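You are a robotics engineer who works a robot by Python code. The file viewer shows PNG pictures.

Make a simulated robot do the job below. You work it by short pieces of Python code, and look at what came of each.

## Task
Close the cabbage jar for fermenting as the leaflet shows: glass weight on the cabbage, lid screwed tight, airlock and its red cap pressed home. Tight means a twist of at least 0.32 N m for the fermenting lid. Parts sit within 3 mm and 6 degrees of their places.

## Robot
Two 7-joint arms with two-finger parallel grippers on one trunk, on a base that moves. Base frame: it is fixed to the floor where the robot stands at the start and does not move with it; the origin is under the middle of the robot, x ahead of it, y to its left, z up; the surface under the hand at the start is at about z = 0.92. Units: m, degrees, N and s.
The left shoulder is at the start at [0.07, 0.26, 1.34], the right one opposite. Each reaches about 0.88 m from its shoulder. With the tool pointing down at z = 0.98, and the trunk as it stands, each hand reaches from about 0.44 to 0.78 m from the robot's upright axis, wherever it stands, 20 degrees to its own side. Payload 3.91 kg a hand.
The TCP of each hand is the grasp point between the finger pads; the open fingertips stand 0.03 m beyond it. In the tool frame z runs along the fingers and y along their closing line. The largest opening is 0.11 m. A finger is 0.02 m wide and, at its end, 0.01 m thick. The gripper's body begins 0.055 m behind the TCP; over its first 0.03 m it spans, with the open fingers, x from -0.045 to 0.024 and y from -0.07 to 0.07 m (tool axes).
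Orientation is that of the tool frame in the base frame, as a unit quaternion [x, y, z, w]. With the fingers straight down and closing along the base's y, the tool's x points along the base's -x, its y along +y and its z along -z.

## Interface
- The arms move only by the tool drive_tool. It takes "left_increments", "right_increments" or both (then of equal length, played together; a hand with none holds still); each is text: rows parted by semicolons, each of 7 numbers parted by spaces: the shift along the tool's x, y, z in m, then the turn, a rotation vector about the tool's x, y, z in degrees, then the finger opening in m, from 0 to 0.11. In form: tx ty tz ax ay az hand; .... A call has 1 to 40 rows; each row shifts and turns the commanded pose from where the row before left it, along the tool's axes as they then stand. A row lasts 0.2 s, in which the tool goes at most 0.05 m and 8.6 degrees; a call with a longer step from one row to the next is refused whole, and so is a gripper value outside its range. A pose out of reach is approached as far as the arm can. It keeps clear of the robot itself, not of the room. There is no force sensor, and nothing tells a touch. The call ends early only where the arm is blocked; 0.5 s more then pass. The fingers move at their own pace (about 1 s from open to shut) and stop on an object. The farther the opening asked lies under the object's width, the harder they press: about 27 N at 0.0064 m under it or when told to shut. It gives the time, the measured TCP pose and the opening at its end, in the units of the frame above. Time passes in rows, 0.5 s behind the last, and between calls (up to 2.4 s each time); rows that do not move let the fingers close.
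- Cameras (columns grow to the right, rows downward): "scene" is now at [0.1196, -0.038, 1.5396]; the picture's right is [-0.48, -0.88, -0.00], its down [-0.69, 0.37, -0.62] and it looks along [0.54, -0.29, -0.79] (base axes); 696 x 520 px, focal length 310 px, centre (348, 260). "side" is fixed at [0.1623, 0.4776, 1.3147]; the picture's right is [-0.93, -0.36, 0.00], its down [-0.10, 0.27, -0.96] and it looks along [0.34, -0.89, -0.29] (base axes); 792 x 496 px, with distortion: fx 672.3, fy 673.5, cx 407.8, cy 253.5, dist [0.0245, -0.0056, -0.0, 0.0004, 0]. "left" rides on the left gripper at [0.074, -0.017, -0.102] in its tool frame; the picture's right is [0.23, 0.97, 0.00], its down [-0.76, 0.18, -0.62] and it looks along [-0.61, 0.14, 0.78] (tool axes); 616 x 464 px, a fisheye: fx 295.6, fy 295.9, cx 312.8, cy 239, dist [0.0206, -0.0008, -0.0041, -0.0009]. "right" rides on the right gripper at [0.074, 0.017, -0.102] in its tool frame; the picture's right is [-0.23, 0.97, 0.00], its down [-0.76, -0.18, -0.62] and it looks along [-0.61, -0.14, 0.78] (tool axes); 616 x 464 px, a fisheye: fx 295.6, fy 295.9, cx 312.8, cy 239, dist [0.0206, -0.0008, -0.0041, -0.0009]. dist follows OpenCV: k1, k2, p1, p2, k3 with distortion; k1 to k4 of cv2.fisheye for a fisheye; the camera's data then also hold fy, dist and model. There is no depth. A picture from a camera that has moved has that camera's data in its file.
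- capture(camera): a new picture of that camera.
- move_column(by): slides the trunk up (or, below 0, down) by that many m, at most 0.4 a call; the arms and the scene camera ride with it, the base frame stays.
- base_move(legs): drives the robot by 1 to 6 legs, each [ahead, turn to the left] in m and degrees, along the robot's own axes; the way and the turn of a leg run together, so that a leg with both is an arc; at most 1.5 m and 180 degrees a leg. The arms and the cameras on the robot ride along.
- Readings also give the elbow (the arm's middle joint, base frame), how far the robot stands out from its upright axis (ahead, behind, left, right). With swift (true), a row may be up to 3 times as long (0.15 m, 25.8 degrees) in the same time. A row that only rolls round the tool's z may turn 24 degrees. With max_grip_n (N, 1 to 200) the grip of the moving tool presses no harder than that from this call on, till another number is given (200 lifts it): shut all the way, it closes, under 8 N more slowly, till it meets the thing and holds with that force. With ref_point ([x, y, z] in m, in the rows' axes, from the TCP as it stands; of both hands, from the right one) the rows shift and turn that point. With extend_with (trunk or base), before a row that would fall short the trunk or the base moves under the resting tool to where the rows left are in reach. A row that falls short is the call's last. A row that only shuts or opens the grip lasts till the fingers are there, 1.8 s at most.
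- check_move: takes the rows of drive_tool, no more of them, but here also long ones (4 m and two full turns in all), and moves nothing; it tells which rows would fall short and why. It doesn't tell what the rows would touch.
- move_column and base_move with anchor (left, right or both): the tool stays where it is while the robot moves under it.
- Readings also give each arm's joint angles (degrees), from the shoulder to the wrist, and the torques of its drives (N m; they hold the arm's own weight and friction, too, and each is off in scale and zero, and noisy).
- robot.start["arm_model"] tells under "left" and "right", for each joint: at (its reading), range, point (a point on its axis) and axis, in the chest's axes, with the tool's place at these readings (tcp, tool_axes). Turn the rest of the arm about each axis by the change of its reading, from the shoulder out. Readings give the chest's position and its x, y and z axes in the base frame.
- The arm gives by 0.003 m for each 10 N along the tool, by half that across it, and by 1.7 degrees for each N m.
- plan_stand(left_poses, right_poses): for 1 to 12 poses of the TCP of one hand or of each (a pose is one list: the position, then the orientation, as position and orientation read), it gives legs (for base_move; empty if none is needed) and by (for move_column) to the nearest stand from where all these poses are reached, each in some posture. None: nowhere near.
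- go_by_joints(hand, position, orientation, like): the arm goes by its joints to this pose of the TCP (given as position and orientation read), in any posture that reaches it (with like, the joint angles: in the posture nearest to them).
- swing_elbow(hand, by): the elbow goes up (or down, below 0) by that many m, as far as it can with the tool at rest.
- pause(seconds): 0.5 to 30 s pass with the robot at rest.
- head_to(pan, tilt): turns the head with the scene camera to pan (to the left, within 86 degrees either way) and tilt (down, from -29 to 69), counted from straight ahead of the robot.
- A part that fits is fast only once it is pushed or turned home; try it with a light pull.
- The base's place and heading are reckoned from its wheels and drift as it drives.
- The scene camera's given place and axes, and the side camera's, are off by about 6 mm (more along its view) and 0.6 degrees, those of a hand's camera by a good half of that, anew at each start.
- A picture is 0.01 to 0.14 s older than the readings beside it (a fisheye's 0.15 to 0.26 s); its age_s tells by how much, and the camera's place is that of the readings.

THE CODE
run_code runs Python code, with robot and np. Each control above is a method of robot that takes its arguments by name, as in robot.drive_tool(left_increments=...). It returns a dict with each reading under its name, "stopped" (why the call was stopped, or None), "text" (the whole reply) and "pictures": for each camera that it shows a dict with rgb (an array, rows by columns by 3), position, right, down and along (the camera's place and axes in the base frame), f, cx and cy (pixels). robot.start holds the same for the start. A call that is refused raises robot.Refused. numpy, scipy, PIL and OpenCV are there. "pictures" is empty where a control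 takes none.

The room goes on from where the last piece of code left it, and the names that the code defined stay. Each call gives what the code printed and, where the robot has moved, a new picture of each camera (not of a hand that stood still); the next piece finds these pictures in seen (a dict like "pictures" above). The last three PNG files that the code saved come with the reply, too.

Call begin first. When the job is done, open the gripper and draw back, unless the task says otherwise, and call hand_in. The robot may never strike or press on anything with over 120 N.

Request:
begin()

```text
The code runs in /workdir/runs/start0.
clock: 0.0
left_position: [0.3843, -0.0441, 1.1968]
left_orientation: [0.0, 1.0, 0.0, -0.001]
left_gripper_width: 0.11
left_joint angles: [135.7, -10.3, -118.0, 110.9, -40.1, 30.1, -146.7]
left_joint torques: [15.18, 7.6, 3.07, -3.35, 0.16, -0.18, -0.06]
left_elbow: [0.3381, 0.1668, 1.5919]
right_position: [0.3708, -0.4852, 1.2262]
right_orientation: [0.0, 1.0, -0.001, 0.0]
right_gripper_width: 0.11
right_joint angles: [-13.7, 122.7, 16.0, 122.4, -71.5, 26.2, 135.4]
right_joint torques: [9.15, 12.63, 4.62, -2.19, -0.04, 0.14, 0.07]
right_elbow: [0.1486, -0.5739, 1.536]
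trunk travel left (down, up): [-0.85, 0.09]
robot x, y, heading: [0.0001, -0.0009, -0.1]
stands out: [0.437, 0.284, 0.326, 0.659]
chest position: [-0.0001, 0.0008, 1.3402]
chest axes: [[1.0, 0.0, -0.0001], [0.0, 1.0, 0.0003], [0.0001, -0.0003, 1.0]]
head pan, tilt: [-28.4, 51.8]
at 0 s; pictures: scene, right, left, side
```

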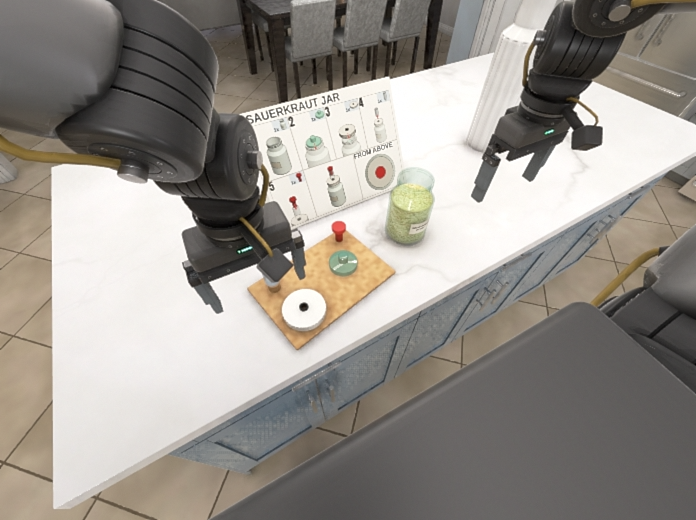

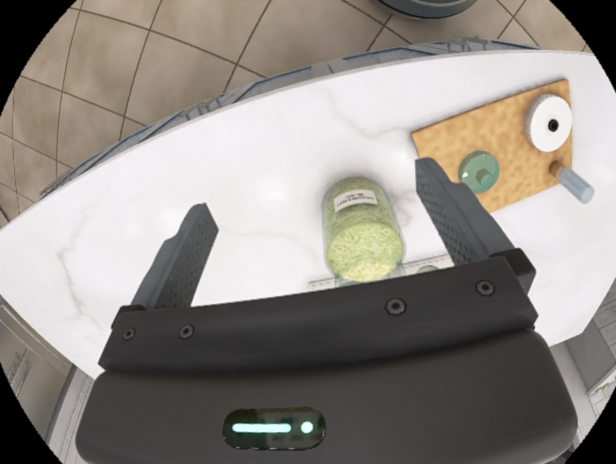

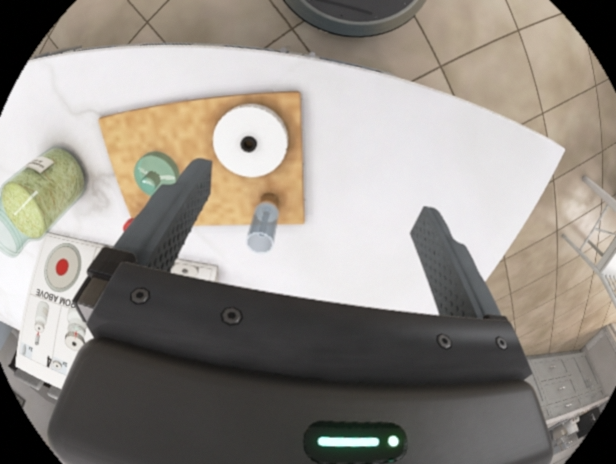

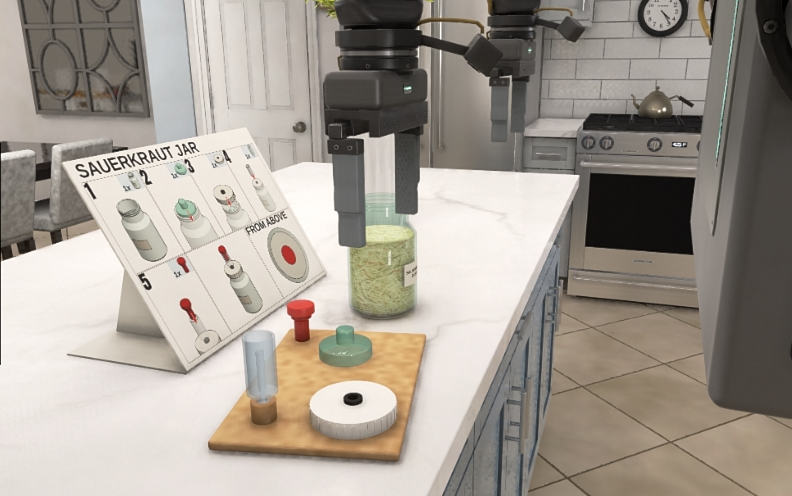

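```python
from PIL import Image
import cv2, json
print(robot.start.keys())
for k,v in robot.start['pictures'].items():
    print(k,{kk:(vv if kk!='rgb' else vv.shape) for kk,vv in v.items()})
print(robot.start['arm_model'])
def crop(img,box,s,name):
    im=Image.fromarray(img).crop(box); im=im.resize((int(im.width*s),int(im.height*s)),Image.BICUBIC); im.save(name)
P=robot.start['pictures']
crop(P['side']['rgb'],(50,110,450,480),3,'a.png')
crop(P['scene']['rgb'],(220,70,460,360),4,'b.png')
```

```text
dict_keys(['stopped', 'text', 'clock', 'left_position', 'left_orientation', 'left_gripper_width', 'left_joint angles', 'left_joint torques', 'left_elbow', 'right_position', 'right_orientation', 'right_gripper_width', 'right_joint angles', 'right_joint torques', 'right_elbow', 'trunk travel left (down, up)', 'robot x, y, heading', 'stands out', 'chest position', 'chest axes', 'head pan, tilt', 'pictures', 'arm_model'])
scene {'position': array([ 0.1196, -0.038 ,  1.5396]), 'right': array([-4.759e-01, -8.795e-01, -2.000e-04]), 'down': array([-0.691 ,  0.374 , -0.6186]), 'along': array([ 0.5441, -0.2943, -0.7857]), 'f': 310.3, 'cx': 348.0, 'cy': 260.0, 'age_s': 0.047, 'rgb': (520, 696, 3)}
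right {'position': array([ 0.2974, -0.4671,  1.3291]), 'right': array([2.263e-01, 9.740e-01, 9.000e-04]), 'down': array([ 0.7615, -0.1775,  0.6233]), 'along': array([ 0.6074, -0.1404, -0.7819]), 'f': 295.6, 'cx': 312.8, 'cy': 239.0, 'fy': 295.9, 'dist': array([ 0.0206, -0.0008, -0.0041, -0.0009]), 'model': 'fisheye', 'age_s': 0.234, 'rgb': (464, 616, 3)}
left {'position': array([ 0.3105, -0.0625,  1.2992]), 'right': array([-0.2273,  0.9738, -0.001 ]), 'down': array([0.7618, 0.1785, 0.6228]), 'along': array([ 0.6066,  0.1408, -0.7824]), 'f': 295.6, 'cx': 312.8, 'cy': 239.0, 'fy': 295.9, 'dist': array([ 0.0206, -0.0008, -0.0041, -0.0009]), 'model': 'fisheye', 'age_s': 0.223, 'rgb': (464, 616, 3)}
side {'position': array([0.1623, 0.4776, 1.3147]), 'right': array([-0.9339, -0.3574,  0.    ]), 'down': array([-0.1029,  0.2688, -0.9577]), 'along': array([ 0.3423, -0.8944, -0.2879]), 'f': 672.3, 'cx': 407.8, 'cy': 253.5, 'fy': 673.5, 'dist': array([ 0.0245, -0.0056, -0.    ,  0.0004,  0.    ]), 'model': 'radial', 'age_s': 0.051, 'rgb': (496, 792, 3)}
{'left': {'at': [135.68, -10.25, -118.01, 110.88, -40.07, 30.08, -146.65], 'range': [[-66.0, 170.0], [-23.0, 147.0], [-147.0, 147.0], [2.0, 144.0], [-84.0, 84.0], [-115.0, 115.0], [-172.0, 172.0]], 'point': [[0.0698, 0.1881, 0.0], [0.0698, 0.2605, 0.0], [0.1479, 0.2403, 0.08], [0.337, 0.1663, 0.2528], [0.3516, -0.0222, 0.1146], [0.384, -0.0435, 0.0476], [0.384, -0.0435, -0.0074]], 'axis': [[0.0, -1.0, 0.0003], [-0.7156, 0.0002, 0.6985], [-0.6874, 0.1778, -0.7042], [0.6901, 0.462, -0.557], [-0.7229, 0.4758, -0.501], [0.5498, 0.8353, 0.0001], [0.0002, -0.0003, 1.0]], 'slides': [False, False, False, False, False, False, False], 'tcp': [0.384, -0.0435, -0.1424], 'tool_axes': [[-1.0, 0.0001, 0.0002], [0.0001, 1.0, 0.0003], [-0.0002, 0.0003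, -1.0]]}, 'right': {'at': [-13.72, 122.68, 15.97, 122.44, -71.55, 26.17, 135.36], 'range': [[-66.0, 170.0], [-23.0, 147.0], [-147.0, 147.0], [2.0, 144.0], [-84.0, 84.0], [-115.0, 115.0], [-172.0, 172.0]], 'point': [[0.0698, -0.1874, 0.0001], [0.0698, -0.2598, 0.0002], [0.0844, -0.3553, 0.0597], [0.1489, -0.5736, 0.1986], [0.3465, -0.4593, 0.1464], [0.3708, -0.4834, 0.0768], [0.3708, -0.4834, 0.0218]], 'axis': [[0.0, -1.0, 0.0003], [-0.9715, 0.0001, 0.237], [0.128, -0.8416, 0.5248], [-0.0754, 0.5193, 0.8512], [0.6385, -0.6305, 0.4413], [0.7026, 0.7115, 0.0], [0.0002, -0.0002, -1.0]], 'slides': [False, False, False, False, False, False, False], 'tcp': [0.3709, -0.4834, -0.1132], 'tool_axes': [[-1.0, 0.0001, -0.0002], [0.0001, 1.0, -0.0002], [0.0002, -0.0002, -1.0]]}}
at 0 s; pictures: a.png, b.png
```

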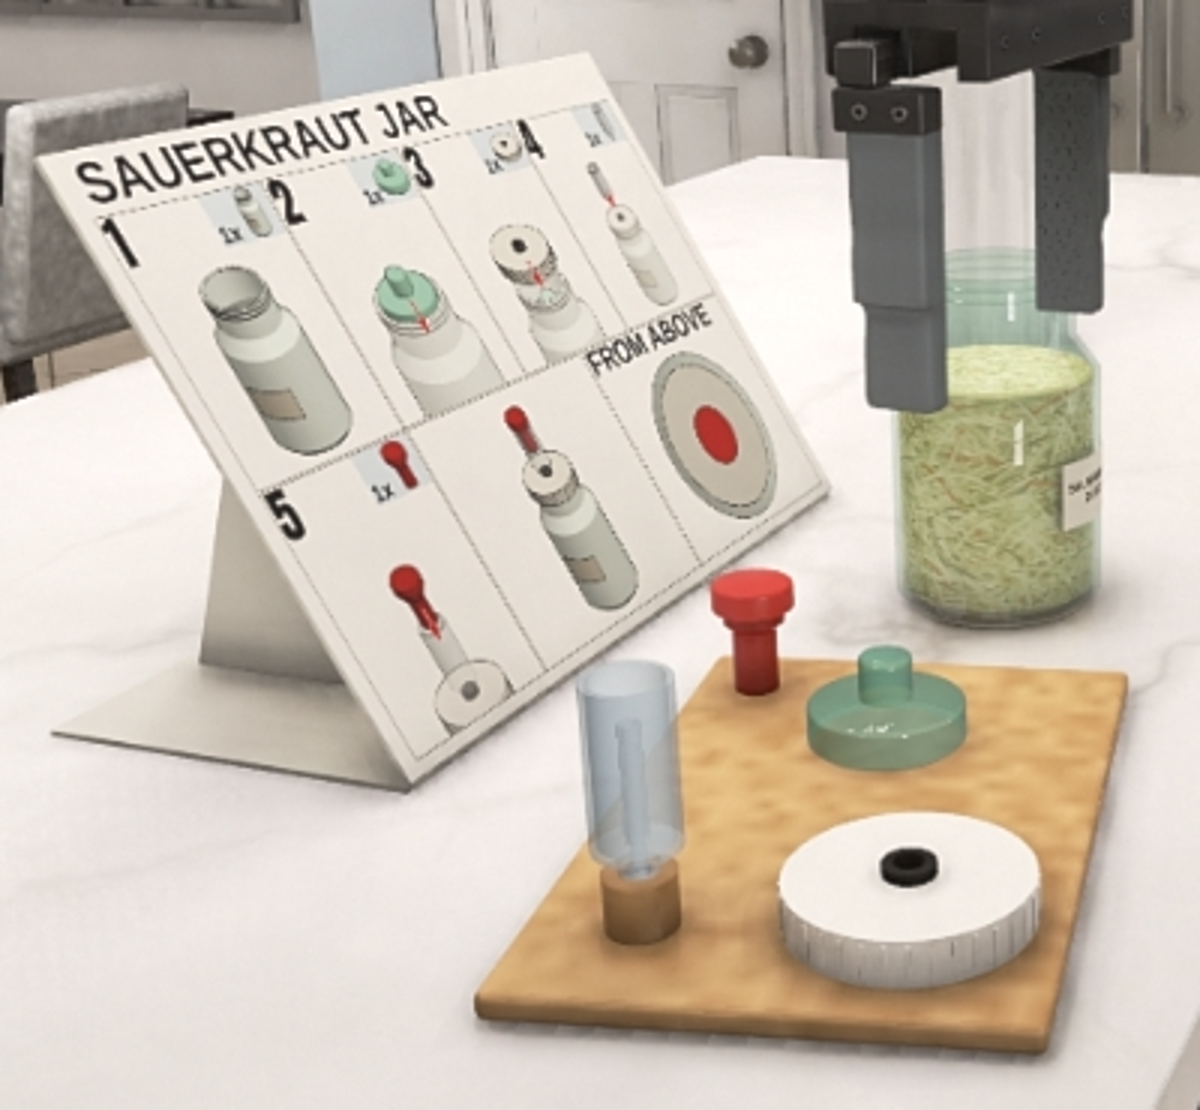

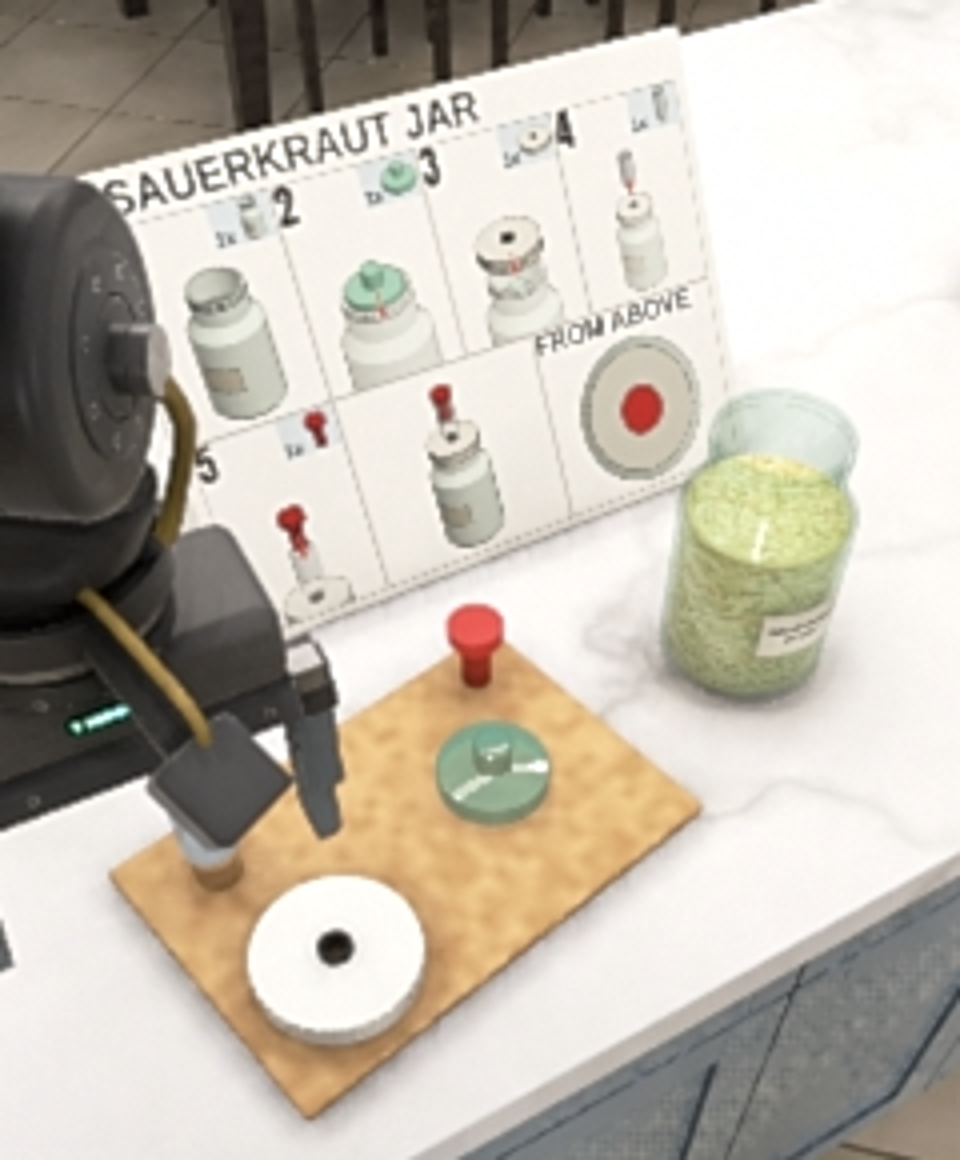

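```python
from scipy.spatial.transform import Rotation as R
from scipy.optimize import least_squares
np.set_printoptions(precision=4,suppress=True,linewidth=150)
def camR(c): 
    M=np.array([c['right'],c['down'],c['along']]).T
    U,S,Vt=np.linalg.svd(M); return U@Vt
def Kof(c): return np.array([[c['f'],0,c['cx']],[0,c.get('fy',c['f']),c['cy']],[0,0,1.]])
def ray(c,uv):
    p=np.array(uv,float).reshape(-1,1,2); m=c.get('model')
    if m=='fisheye': n=cv2.fisheye.undistortPoints(p,Kof(c),np.array(c['dist']))
    elif m=='radial': n=cv2.undistortPoints(p,Kof(c),np.array(c['dist']))
    else: n=(p-[c['cx'],c['cy']])/c['f']
    n=n.reshape(-1,2); d=np.c_[n,np.ones(len(n))]@camR(c).T
    d/=np.linalg.norm(d,axis=1)[:,None]
    return d[0] if np.ndim(uv)==1 else d
def proj(c,P):
    P=np.array(P,float); X=(P.reshape(-1,3)-c['position'])@camR(c); m=c.get('model')
    if m=='fisheye':
        r=np.hypot(X[:,0],X[:,1]); th=np.arctan2(r,X[:,2]); k=c['dist']
        td=th*(1+k[0]*th**2+k[1]*th**4+k[2]*th**6+k[3]*th**8); s=td/np.maximum(r,1e-12)
        uv=np.c_[X[:,0]*s*c['f']+c['cx'],X[:,1]*s*c['fy']+c['cy']]
    elif m=='radial':
        uv=cv2.projectPoints(X,np.zeros(3),np.zeros(3),Kof(c),np.array(c['dist']))[0].reshape(-1,2)
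    else: uv=X[:,:2]/X[:,2:]*c['f']+[c['cx'],c['cy']]
    return uv[0] if P.ndim==1 else uv
def onz(c,uv,z):
    d=ray(c,uv); t=(z-c['position'][2])/d[...,2]; return c['position']+d*np.array(t)[...,None]
def tri(obs):
    A=np.zeros((3,3));b=np.zeros(3)
    for c,uv in obs:
        d=ray(c,uv);M=np.eye(3)-np.outer(d,d);A+=M;b+=M@c['position']
    p=np.linalg.solve(A,b)
    return p,[np.round(proj(c,p)-uv,1) for c,uv in obs]
S0=P
print('grommet',tri([(P['side'],(353,397.5)),(P['scene'],(303.7,306.7)),(P['left'],(248.5,144)),(P['right'],(553,126))]))
print('knob top',tri([(P['side'],(345,328.5)),(P['scene'],(343,256)),(P['left'],(149,182)),(P['right'],(483,177))]))
print('red top',tri([(P['side'],(300.7,304.5)),(P['scene'],(338.7,226.5))]))
print('airlock top',tri([(P['side'],(259,335)),(P['left'],(260,241)),(P['right'],(586,196))]))
print('jar top',tri([(P['side'],(384,196)),(P['scene'],(416,178))]))
print('cabbage top',tri([(P['side'],(382,233)),(P['scene'],(412.5,197.5))]))
print('board corner',tri([(P['side'],(426,335)),(P['scene'],(395.5,271)),(P['left'],(99,118)),(P['right'],(411,132))]))
print('board corner',tri([(P['side'],(399,455)),(P['scene'],(297.5,348)),(P['left'],(300,92)),(P['right'],(568,79))]))
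crop(P['left']['rgb'],(0,60,340,300),3.5,'a.png')
crop(P['right']['rgb'],(300,60,616,320),3.5,'b.png')
crop(P['side']['rgb'],(320,170,450,330),7,'c.png')
```

```text
grommet (array([ 0.4541, -0.1137,  0.9531]), [array([-1.4,  0.7]), array([1.1, 1.5]), array([-1.7,  2.3]), array([ 1.1, -0.2])])
knob top (array([ 0.528 , -0.2503,  0.9644]), [array([0.4, 3.5]), array([1.8, 1.6]), array([-2. ,  2.4]), array([2.7, 2.6])])
red top (array([ 0.6092, -0.2769,  0.9824]), [array([-0.5, -0.3]), array([0.2, 0.3])])
airlock top (array([ 0.5434, -0.0771,  1.0264]), [array([-0.8,  2. ]), array([-2.6,  2.1]), array([ 0.9, -1.5])])
jar top (array([ 0.5555, -0.4483,  1.1038]), [array([-0., -0.]), array([0., 0.])])
cabbage top (array([ 0.5603, -0.4533,  1.043 ]), [array([0.7, 0.5]), array([-0.3, -0.5])])
board corner (array([ 0.4533, -0.3547,  0.9269]), [array([-0.1,  1.5]), array([1.7, 1.3]), array([-1.2,  1.9]), array([2. , 1.5])])
board corner (array([ 0.3819, -0.0653,  0.9307]), [array([-2.3, -1.2]), array([0.8, 3.3]), array([-2.5,  2.2]), array([0.9, 0.4])])
at 0 s; pictures: a.png, b.png, c.png
```

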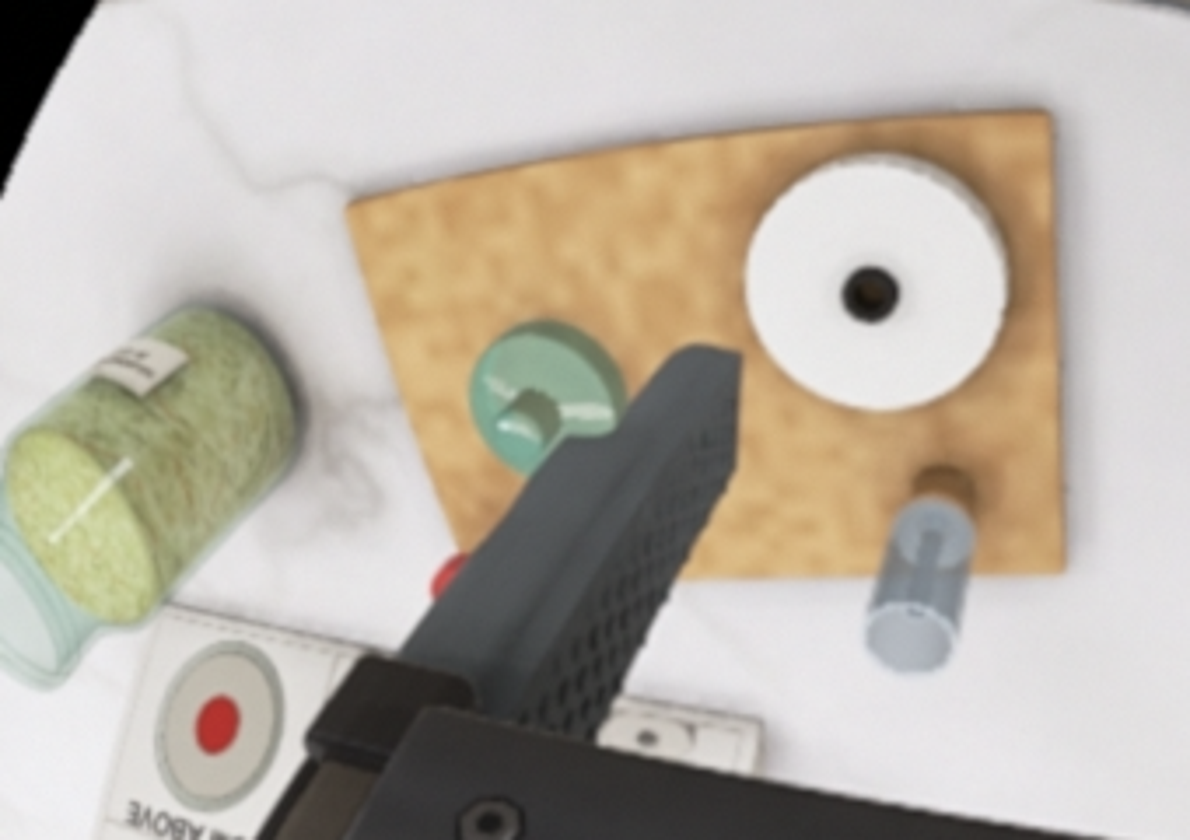

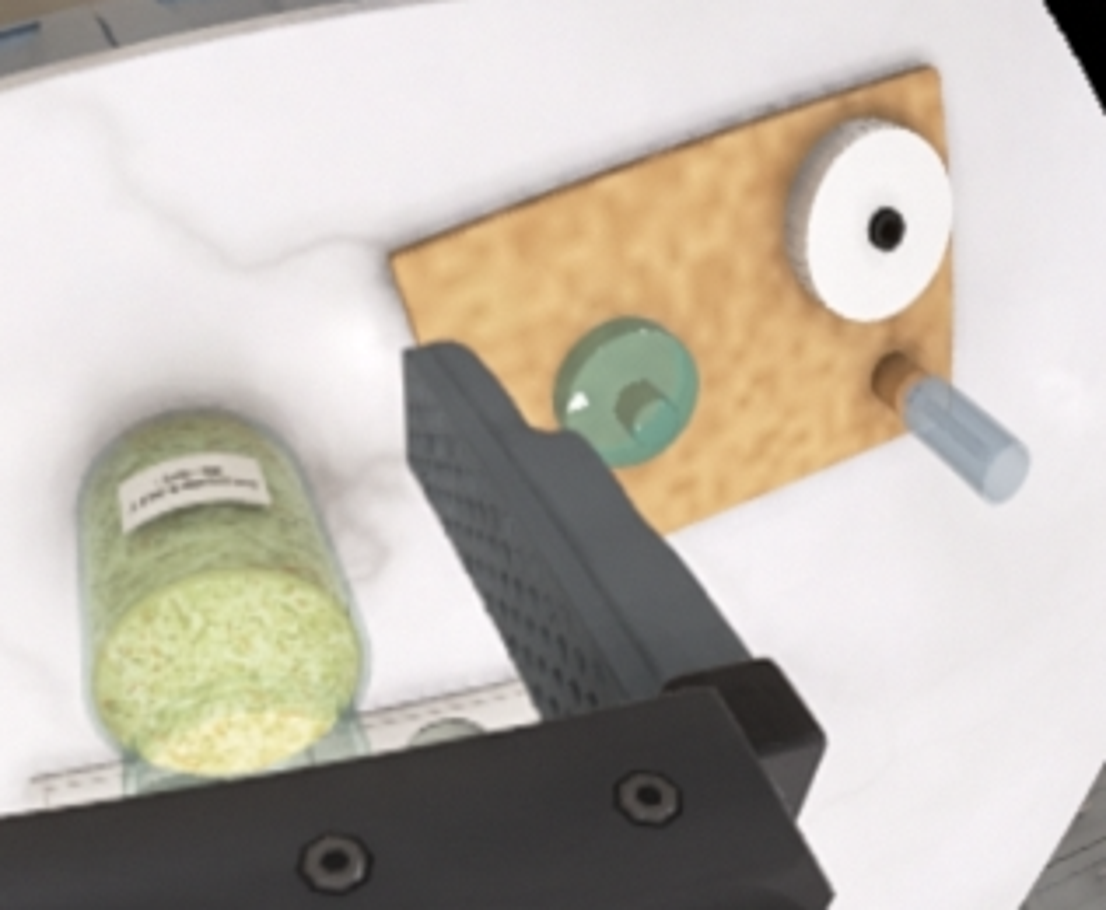

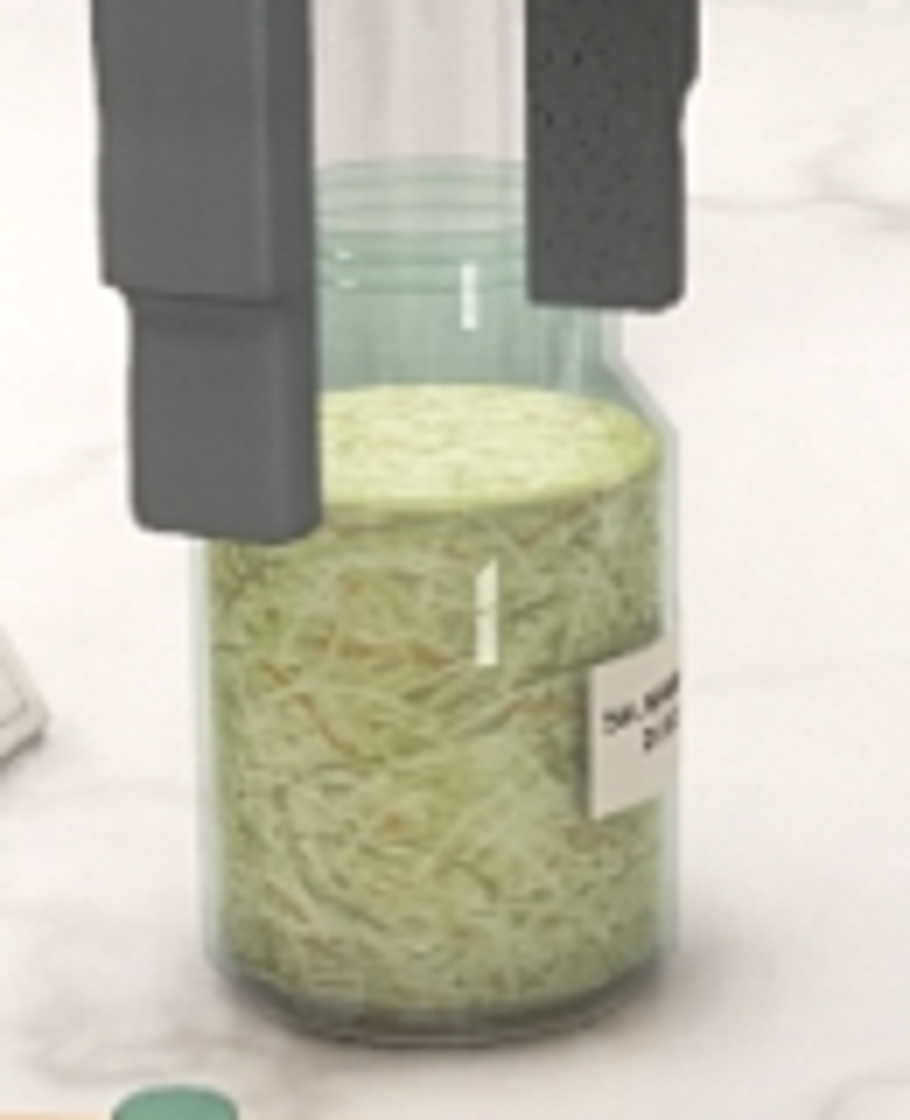

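```python
c=P['scene']
for uv in [(55,505),(420,305),(690,150),(470,147),(500,155),(290,228),(402,185)]:
    print(uv,onz(c,uv,0.92))
print('leaflet top right',tri([(P['side'],(245,128)),(P['scene'],(389,77))]))
print('leaflet bottom right',tri([(P['side'],(326,274)),(P['scene'],(404,187))]))
c=P['left']
for uv in [(285,0),(310,28),(355,37),(400,28),(425,5)]:
    print(uv,onz(c,uv,0.1),onz(c,uv,0.25))
r=robot.head_to(pan=-86,tilt=45); print(r['text'])
a=robot.capture(camera='scene'); Image.fromarray(a['pictures']['scene']['rgb']).save('a.png'); HR=a['pictures']['scene']
r=robot.head_to(pan=86,tilt=45)
a=robot.capture(camera='scene'); Image.fromarray(a['pictures']['scene']['rgb']).save('b.png'); HL=a['pictures']['scene']
r=robot.head_to(pan=-30,tilt=45)
```

```text
(55, 505) [0.3374 0.3664 0.92  ]
(420, 305) [ 0.3556 -0.3523  0.92  ]
(690, 150) [ 0.4089 -1.5648  0.92  ]
(470, 147) [ 0.7924 -0.8961  0.92  ]
(500, 155) [ 0.7052 -0.9534  0.92  ]
(290, 228) [ 0.7241 -0.1826  0.92  ]
(402, 185) [ 0.7315 -0.5617  0.92  ]
leaflet top right (array([ 0.8856, -0.5809,  1.1783]), [array([0.5, 0.6]), array([-0.2, -0.5])])
leaflet bottom right (array([ 0.7177, -0.5582,  0.9245]), [array([0.5, 0.4]), array([-0.2, -0.3])])
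(285, 0) [ 0.1833 -0.1972  0.1   ] [ 0.1992 -0.1803  0.25  ]
(310, 28) [ 0.2733 -0.0831  0.1   ] [ 0.2779 -0.0805  0.25  ]
(355, 37) [0.2652 0.0877 0.1   ] [0.2708 0.0689 0.25  ]
(400, 28) [0.1754 0.2426 0.1   ] [0.1923 0.2044 0.25  ]
(425, 5) [0.0476 0.309  0.1   ] [0.0805 0.2625 0.25  ]
clock: 1.7
left_position: [0.3843, -0.0441, 1.1968]
left_orientation: [0.0, 1.0, 0.0, -0.001]
left_gripper_width: 0.11
left_joint angles: [135.7, -10.3, -118.0, 110.9, -40.1, 30.1, -146.7]
left_joint torques: [15.54, 7.38, 2.97, -3.8, 0.15, -0.05, 0.0]
left_elbow: [0.3381, 0.1668, 1.5919]
right_position: [0.3708, -0.4852, 1.2262]
right_orientation: [0.0, 1.0, -0.001, 0.0]
right_gripper_width: 0.11
right_joint angles: [-13.7, 122.7, 16.0, 122.4, -71.5, 26.2, 135.4]
right_joint torques: [8.96, 12.46, 4.45, -2.11, -0.04, 0.13, 0.07]
right_elbow: [0.1486, -0.5739, 1.536]
trunk travel left (down, up): [-0.85, 0.09]
robot x, y, heading: [0.0001, -0.0009, -0.1]
stands out: [0.437, 0.284, 0.326, 0.659]
chest position: [-0.0001, 0.0007, 1.3402]
chest axes: [[1.0, 0.0, -0.0001], [0.0, 1.0, 0.0003], [0.0001, -0.0003, 1.0]]
head pan, tilt: [-86.0, 44.9]
at 7 s; pictures: scene, side, a.png, b.png
```

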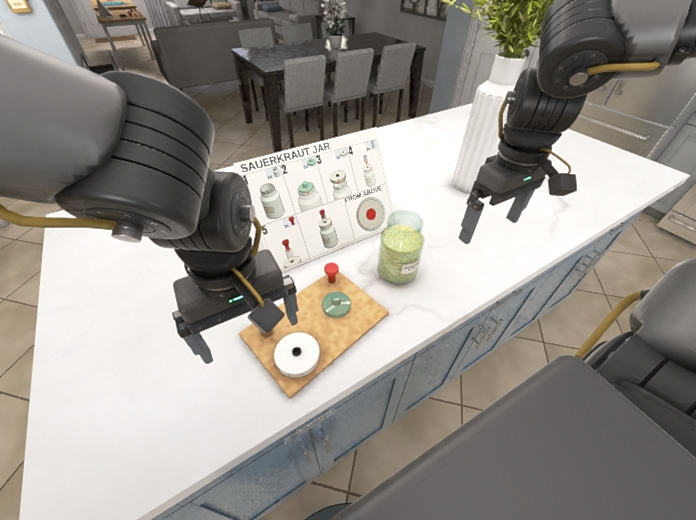

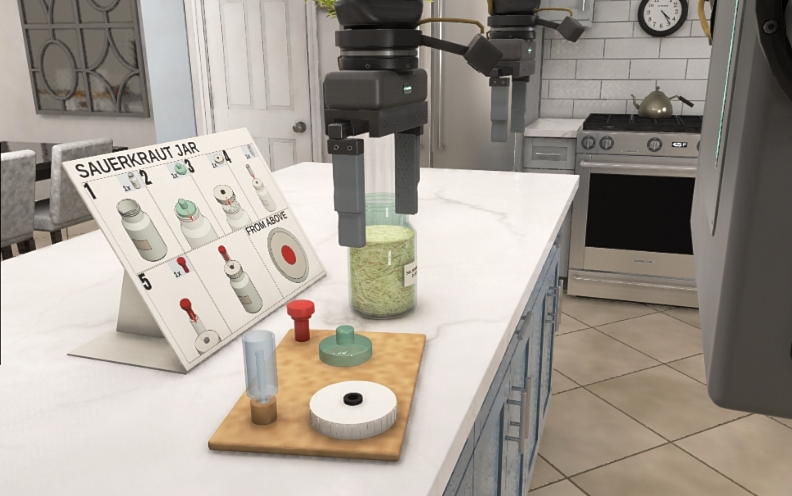

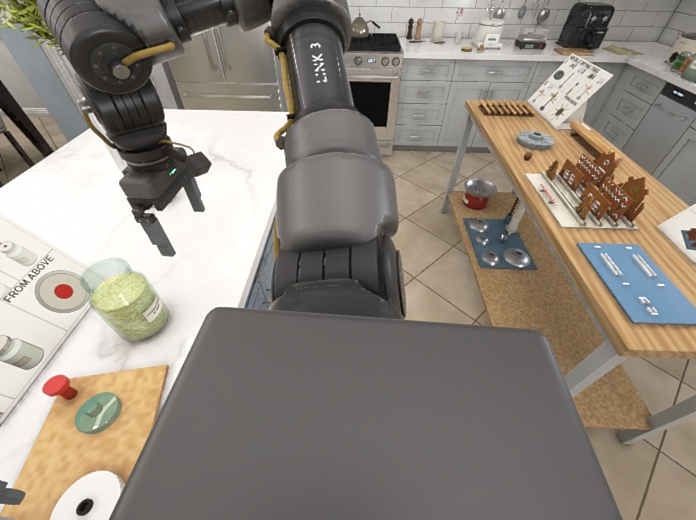

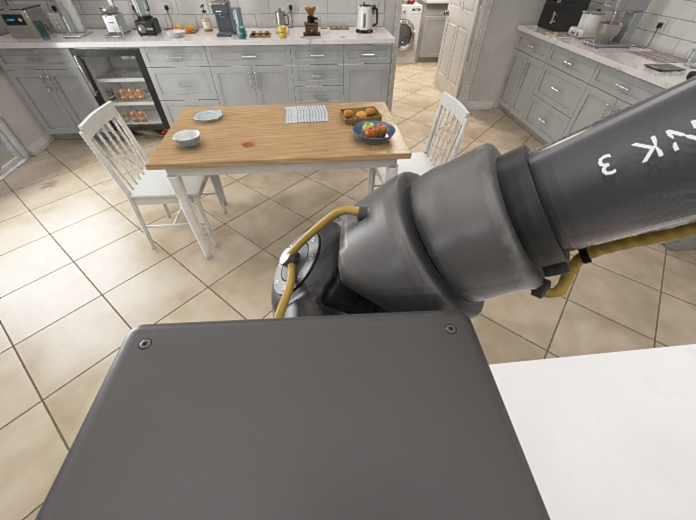

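```python
print('table legs',onz(HR,(622,440),0.0),onz(HR,(444,212),0.0))
for z in (0.8,0.9): print('table top',onz(HR,(620,352),z),onz(HR,(466,102),z))
AM=robot.start['arm_model']
def fk(hand,q,full=False):
    m=AM[hand]; T=np.eye(4); pts=[]; axs=[]
    for i in range(7):
        a=np.array(m['axis'][i]);a=a/np.linalg.norm(a);p=np.array(m['point'][i])
        pts.append(T[:3,:3]@p+T[:3,3]); axs.append(T[:3,:3]@a)
        Ri=R.from_rotvec(a*np.radians(q[i]-m['at'][i])).as_matrix()
        Ti=np.eye(4);Ti[:3,:3]=Ri;Ti[:3,3]=p-Ri@p; T=T@Ti
    pos=T[:3,:3]@np.array(m['tcp'])+T[:3,3]; Rm=T[:3,:3]@np.array(m['tool_axes']).T
    return (pos,Rm,np.array(pts),np.array(axs)) if full else (pos,Rm)
def ik(hand,pos,Rm,q0,w=0.002):
    rg=np.array(AM[hand]['range']); mid=rg.mean(1); half=(rg[:,1]-rg[:,0])/2
    def f(q):
        p,Q=fk(hand,q); return np.r_[(p-pos),0.2*R.from_matrix(Q@Rm.T).as_rotvec(),w*((q-mid)/half)**3*[1,1,1,1,1,1,0.3]]
    s=least_squares(f,np.clip(q0,rg[:,0]+1,rg[:,1]-1),bounds=(rg[:,0],rg[:,1]))
    return s.x,np.linalg.norm(s.fun[:6])
def Rdown(yaw=0):
    return R.from_euler('z',yaw,degrees=True).as_matrix()@np.diag([-1.,1,-1])
def Rside(az,pitch=0):
    z=np.array([np.cos(np.radians(az))*np.cos(np.radians(pitch)),np.sin(np.radians(az))*np.cos(np.radians(pitch)),-np.sin(np.radians(pitch))])
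    y=np.cross(z,[0,0,1.]);y/=np.linalg.norm(y);x=np.cross(y,z); return np.array([x,y,z]).T
qL=robot.start['left_joint angles'];qR=robot.start['right_joint angles']
for by,ch in [(-0.40,1.34),(-0.40,1.24)]:
    ch=np.array([0,by,ch]); print('stand',ch)
    for n,p in [('lid',(0.454,-0.114,0.96)),('airlock',(0.543,-0.077,1.02)),('weight',(0.528,-0.25,0.98)),('red',(0.609,-0.277,1.0)),('jar',(0.557,-0.45,1.11)),('jarhi',(0.557,-0.45,1.28))]:
        q,e=ik('left',np.array(p)-ch,Rdown(90),qL); print(n,q.round(),round(e,4),(fk('left',q,True)[2][3]+ch).round(2))
    for az in (20,45,70):
      Rm=Rside(az,5); best=[]
      for k in range(8):
        rg=np.array(AM['right']['range']); q0=np.random.uniform(rg[:,0],rg[:,1]) if k else qR
        q,e=ik('right',np.array([0.557,-0.45,0.99])-0.013*Rm[:,2]-ch,Rm,q0)
        if e<0.002 and not any(np.abs(q-b).max()<10 for b in best): best.append(q); print('R az',az,q.round(),round(e,4),(fk('right',q,True)[2][3]+ch).round(2))
```

```text
table legs [-1.1373 -0.5831  0.    ] [-0.5977 -2.2567  0.    ]
table top [-0.6309 -0.5421  0.8   ] [-0.6047 -2.4486  0.8   ]
table top [-0.5392 -0.4812  0.9   ] [-0.5165 -2.1333  0.9   ]
stand [ 0.   -0.4   1.34]
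lid [  91.   40. -118.  112.  -64.   -9. -110.] 0.0 [0.38 0.08 1.33]
airlock [ 100.   38. -120.   94.  -65.    6. -124.] 0.0 [0.38 0.07 1.38]
weight [  94.   16. -118.   93.  -63.    3. -104.] 0.0 [ 0.44 -0.06  1.35]
red [  95.    7. -120.   68.  -64.   15. -116.] 0.0 [ 0.45 -0.12  1.35]
jar [ 109.  -14. -120.   67.  -64.   30.  -97.] 0.0 [ 0.42 -0.26  1.44]
jarhi [ 130.  -17. -129.   63.  -59.   56.  -97.] 0.0001 [ 0.35 -0.27  1.55]
R az 20 [ -5.  -8. -16. 106.  -4. -19. 172.] 0.0 [ 0.07 -0.6   0.97]
R az 20 [  17.   19.  -63.  104.   40.  -24. -165.] 0.0 [ 0.19 -0.76  0.99]
R az 45 [  26.   32.  -63.  102.   10.   -9. -143.] 0.0 [ 0.23 -0.84  1.04]
R az 70 [  36.   34.  -62.   89.  -15.   19. -137.] 0.0 [ 0.27 -0.85  1.08]
stand [ 0.   -0.4   1.24]
lid [ 108.   40. -122.  120.  -66.    3. -104.] 0.0 [0.37 0.08 1.32]
airlock [ 115.   37. -126.   99.  -67.   17. -121.] 0.0 [0.37 0.07 1.36]
weight [ 108.   17. -120.  100.  -63.   13.  -98.] 0.0 [ 0.43 -0.06  1.34]
red [ 108.    7. -123.   75.  -64.   25. -112.] 0.0 [ 0.44 -0.12  1.34]
jar [ 121.  -15. -123.   67.  -62.   44.  -96.] 0.0 [ 0.38 -0.26  1.41]
jarhi [ 141.  -21. -144.   57.  -40.   77.  -89.] 0.0001 [ 0.3  -0.29  1.49]
R az 20 [  0.  -8. -21. 120.   2. -38. 172.] 0.0001 [ 0.1  -0.6   0.87]
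R az 20 [  27.   21.  -69.  119.   49.  -42. -172.] 0.0 [ 0.25 -0.77  0.92]
R az 20 [  92.    4. -133.  118.  -62. -102.   12.] 0.0 [ 0.45 -0.66  1.23]
R az 45 [  30.   35.  -56.  116.    1.  -23. -136.] 0.0 [ 0.25 -0.85  0.97]
R az 70 [  40.   38.  -55.  103.  -21.    8. -128.] 0.0 [ 0.29 -0.87  1.01]
at 7 s; pictures: none, as the robot has not moved
```

```python
r=robot.base_move(legs=[[0,90],[-0.46,0],[0,-90]]); print(r['text'])
r=robot.head_to(pan=8,tilt=45)
```

```text
clock: 26.2
left_position: [0.3478, -0.5515, 1.1962]
left_orientation: [0.051, 0.999, 0.0, 0.0]
left_gripper_width: 0.11
left_joint angles: [135.6, -10.3, -118.0, 110.8, -40.2, 30.1, -146.7]
left_joint torques: [14.91, 7.81, 3.57, -3.64, 0.21, -0.14, -0.01]
left_elbow: [0.3237, -0.3374, 1.5937]
right_position: [0.2901, -0.9862, 1.2271]
right_orientation: [0.051, 0.999, 0.0, 0.0]
right_gripper_width: 0.11
right_joint angles: [-13.7, 122.7, 15.9, 122.4, -71.5, 26.2, 135.4]
right_joint torques: [8.53, 12.65, 4.63, -2.19, -0.09, 0.16, 0.07]
right_elbow: [0.06, -1.0552, 1.5379]
trunk travel left (down, up): [-0.85, 0.09]
robot x, y, heading: [-0.03, -0.4683, -5.7]
stands out: [0.438, 0.284, 0.327, 0.657]
chest position: [-0.0286, -0.467, 1.34]
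chest axes: [[0.9948, -0.1014, -0.0005], [0.1014, 0.9948, -0.0005], [0.0006, 0.0005, 1.0]]
head pan, tilt: [-30.1, 44.9]
at 28 s; pictures: scene, right, left, side
```

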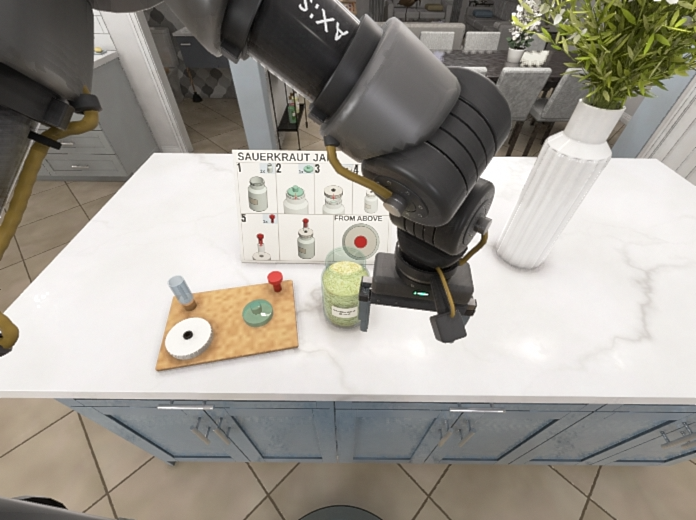

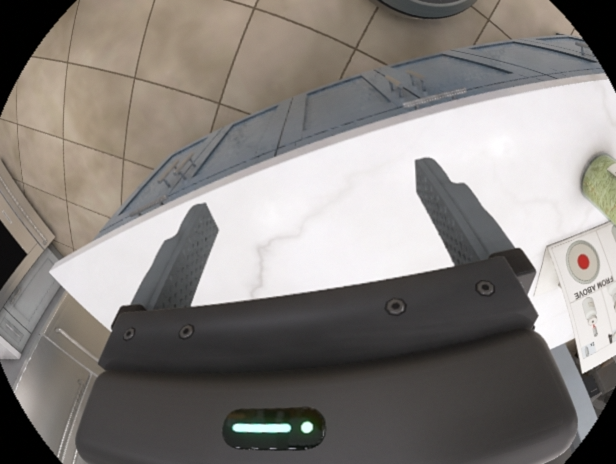

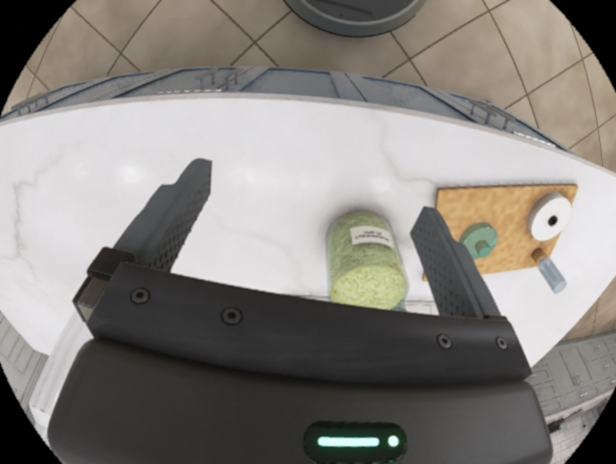

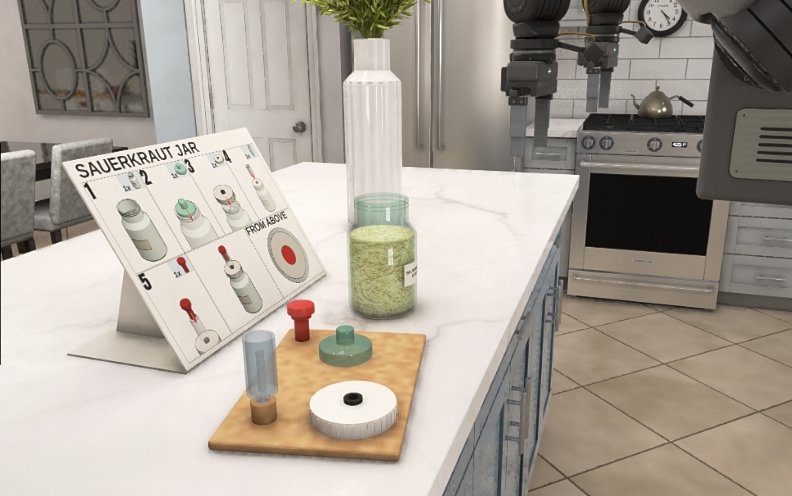

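```python
ST={'r':r}
def upd(r): ST['r']=r; return r
def pose(h,r=None):
    r=r or ST['r']; return np.array(r[h+'_position'],float),R.from_quat(r[h+'_orientation']).as_matrix()
CMD={h:pose(h) for h in ('left','right')}
GR={'left':0.11,'right':0.11}
def mkrows(p0,R0,p1,R1,g,v=0.03,w=7.0,n=None):
    rv=R.from_matrix(R0.T@R1).as_rotvec(); d=p1-p0
    if n is None: n=max(1,int(np.ceil(max(np.linalg.norm(d)/v,np.degrees(np.linalg.norm(rv))/w))))
    rows=[];Rc=R0.copy()
    for i in range(n):
        rows.append(np.r_[Rc.T@d/n,np.degrees(rv)/n,g]); Rc=Rc@R.from_rotvec(rv/n).as_matrix()
    return rows
def txt(rows): return '; '.join(' '.join('%.6f'%x for x in r) for r in rows)
def brief(h,r=None):
    r=r or ST['r']; p,Q=pose(h,r)
    print(h,'p',p,'err mm',((p-CMD[h][0])*1000).round(1),'rot err',np.degrees(R.from_matrix(Q@CMD[h][1].T).as_rotvec()).round(2),'w',r[h+'_gripper_width'],'\n   q',r[h+'_joint angles'],'tau',r[h+'_joint torques'],'chest z',r['chest position'][2],'stopped',r['stopped'])
def send(h,rows,quiet=False,**kw):
    for i in range(0,len(rows),40):
        rr=rows[i:i+40]
        r=upd(robot.drive_tool(**{h+'_increments':txt(rr)},**kw))
        p,Q=CMD[h]
        for x in rr: p=p+Q@x[:3]; Q=Q@R.from_rotvec(np.radians(x[3:6])).as_matrix()
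        CMD[h]=(p,Q); GR[h]=rr[-1][6]
        if r['stopped']:
            print('STOPPED',r['text']); CMD[h]=pose(h); break
    if not quiet: brief(h)
    return r
def goto(h,p=None,Q=None,g=None,v=0.03,w=7.0,n=None,quiet=False,**kw):
    p0,Q0=CMD[h]
    p=p0 if p is None else np.array(p,float); Q=Q0 if Q is None else Q; g=GR[h] if g is None else g
    return send(h,mkrows(p0,Q0,p,Q,g,v,w,n),quiet,**kw)
def cap(n): 
    a=robot.capture(camera=n); c=a['pictures'][n]
    if n in ('left','right'):
        try: c['tcp']=pose(n,a)
        except Exception: c['tcp']=pose(n)
        c['cmd']=CMD[n]
    return c
r=goto('left',(0.47,-0.25,1.20),Rdown(0))
print(r.keys(), r['pictures'].keys())
a=robot.capture(camera='left'); print(a['text'])
```

```text
left p [ 0.4442 -0.3089  1.2012] err mm [-25.8 -58.9   1.2] rot err [-0.11 -0.11 -0.69] w 0.11 
   q [142.2, 16.1, -146.1, 121.5, -35.8, 26.3, -172.1] tau [16.24, -1.52, 2.78, -3.2, 0.21, -0.09, 0.09] chest z 1.3399 stopped None
dict_keys(['stopped', 'text', 'clock', 'left_position', 'left_orientation', 'left_gripper_width', 'left_joint angles', 'left_joint torques', 'left_elbow', 'left hand out of reach, approached as far as the arm can', 'right_position', 'right_orientation', 'right_gripper_width', 'right_joint angles', 'right_joint torques', 'right_elbow', "left joints allow a turn about the tool's z of", 'trunk travel left (down, up)', 'robot x, y, heading', 'stands out', 'chest position', 'chest axes', 'head pan, tilt', 'pictures']) dict_keys([])
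taken
at 31 s; pictures: scene, left, side
```

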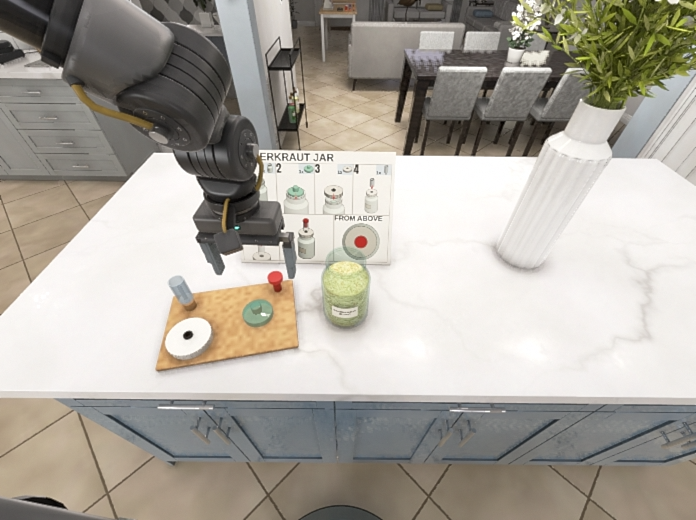

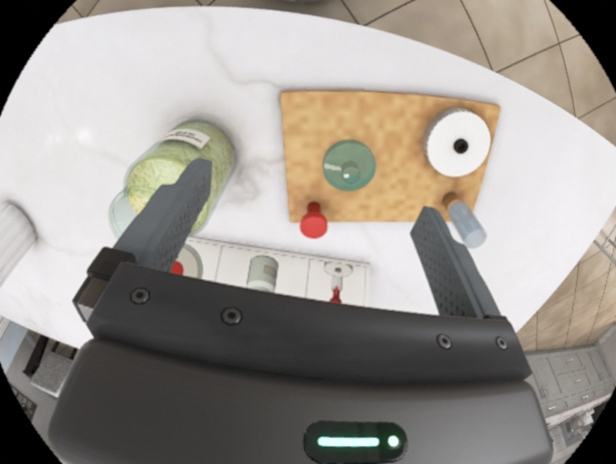

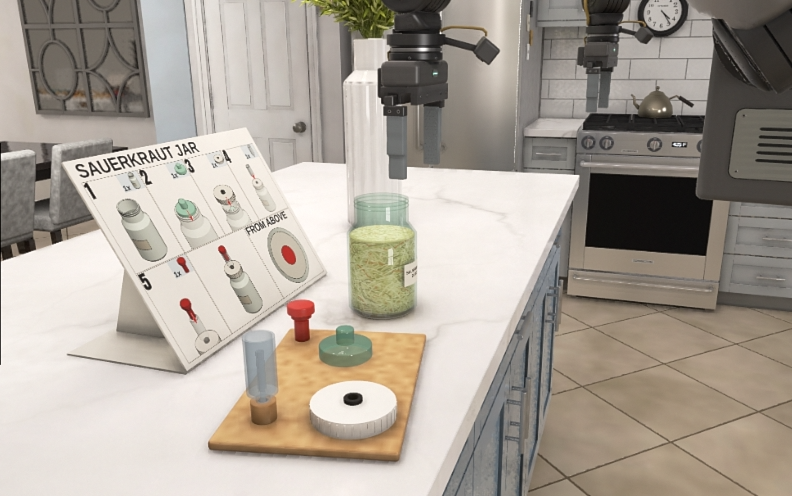

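```python
def send(h,rows,quiet=False,**kw):
    for i in range(0,len(rows),40):
        rr=rows[i:i+40]
        r=upd(robot.drive_tool(**{h+'_increments':txt(rr)},**kw))
        p,Q=CMD[h]
        for x in rr: p=p+Q@x[:3]; Q=Q@R.from_rotvec(np.radians(x[3:6])).as_matrix()
        CMD[h]=(p,Q); GR[h]=rr[-1][6]
        odd=[k for k in r if 'reach' in k or 'short' in k or 'block' in k]
        if r['stopped'] or odd:
            print('STOPPED',r['text']); CMD[h]=pose(h); raise RuntimeError('move fell short')
    if not quiet: brief(h)
    return r
print(r['text'])
CMD['left']=pose('left')
V=[]
goto('left',(0.46,-0.26,1.19),Rdown(60))
V.append(cap('left'))
for p,yaw in [((0.50,-0.20,1.10),90),((0.52,-0.20,1.10),150),((0.51,-0.17,1.10),210)]:
    goto('left',p,Rdown(yaw)); robot.pause(seconds=0.5); V.append(cap('left'))
def tile(cs,name,cols=2):
    ims=[c['rgb'] if isinstance(c,dict) else c for c in cs]
    while len(ims)%cols: ims.append(np.zeros_like(ims[0]))
    Image.fromarray(np.vstack([np.hstack(ims[i:i+cols]) for i in range(0,len(ims),cols)])).save(name)
tile(V,'a.png')
for c in V:
    p,Q=c['tcp']; print(Q.T@(c['position']-p), (Q.T@camR(c)).T.ravel())
```

```text
clock: 30.8
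left_position: [0.4442, -0.3089, 1.2012]
left_orientation: [0.006, 1.0, -0.001, 0.001]
left_gripper_width: 0.11
left_joint angles: [142.2, 16.1, -146.1, 121.5, -35.8, 26.3, -172.1]
left_joint torques: [16.24, -1.52, 2.78, -3.2, 0.21, -0.09, 0.09]
left_elbow: [0.3187, -0.1523, 1.6135]
left hand out of reach, approached as far as the arm can: row 10 (row 10: joint 3, 7 at its end (1 is at the shoulder); short by 0.03 m and 0.0 degrees)
right_position: [0.2906, -0.987, 1.2256]
right_orientation: [0.051, 0.999, 0.0, 0.0]
right_gripper_width: 0.11
right_joint angles: [-13.6, 122.7, 15.9, 122.4, -71.5, 26.2, 135.3]
right_joint torques: [8.8, 12.41, 4.55, -2.35, 0.03, 0.15, 0.06]
right_elbow: [0.0582, -1.0541, 1.5388]
left joints allow a turn about the tool's z of: [0.0, -340.0]
trunk travel left (down, up): [-0.85, 0.09]
robot x, y, heading: [-0.0301, -0.4683, -5.7]
stands out: [0.503, 0.284, 0.422, 0.658]
chest position: [-0.0291, -0.4663, 1.3399]
chest axes: [[0.9949, -0.1007, -0.0005], [0.1007, 0.9949, -0.0002], [0.0005, 0.0001, 1.0]]
head pan, tilt: [7.9, 44.9]
left p [ 0.4628 -0.2567  1.1907] err mm [2.8 3.3 0.7] rot err [ 0.2   0.11 -0.16] w 0.11 
   q [128.0, 33.9, -124.1, 118.2, -66.1, 22.2, -124.7] tau [17.11, -2.66, 4.85, -2.69, 0.11, -0.06, 0.01] chest z 1.3398 stopped None
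left p [ 0.5032 -0.1971  1.1011] err mm [3.2 2.9 1.1] rot err [ 0.24 -0.08  0.  ] w 0.11 
   q [114.9, 40.6, -125.7, 108.6, -66.5, 11.7, -109.6] tau [20.16, -3.16, 5.61, -1.4, 0.26, -0.23, 0.02] chest z 1.3396 stopped None
left p [ 0.5249 -0.1962  1.0996] err mm [ 4.9  3.8 -0.4] rot err [ 0.11 -0.03  0.09] w 0.11 
   q [111.3, 40.4, -120.4, 103.1, -70.7, 11.9, -53.9] tau [19.77, -2.42, 6.11, -1.02, 0.23, -0.29, 0.02] chest z 1.34 stopped None
left p [ 0.5146 -0.1664  1.1017] err mm [4.6 3.6 1.7] rot err [ 0.25 -0.05  0.02] w 0.11 
   q [111.6, 45.1, -120.1, 104.9, -72.5, 10.9, 3.2] tau [19.31, -3.32, 5.66, -0.78, 0.06, -0.13, 0.05] chest z 1.3401 stopped None
[ 0.0747 -0.0182 -0.1012] [ 0.2297  0.9733  0.0007 -0.7601  0.1798 -0.6244 -0.6078  0.1429  0.7811]
[ 0.0727 -0.0162 -0.0999] [ 0.2278  0.9737 -0.     -0.7616  0.1782 -0.6231 -0.6067  0.142   0.7821]
[ 0.0722 -0.0156 -0.1031] [ 0.2218  0.9751  0.0014 -0.7634  0.1745 -0.6219 -0.6066  0.1369  0.7831]
[ 0.0727 -0.0181 -0.1005] [ 0.223   0.9748 -0.0003 -0.7617  0.174  -0.6241 -0.6084  0.1394  0.7813]
at 41 s; pictures: scene, left, side, a.png
```

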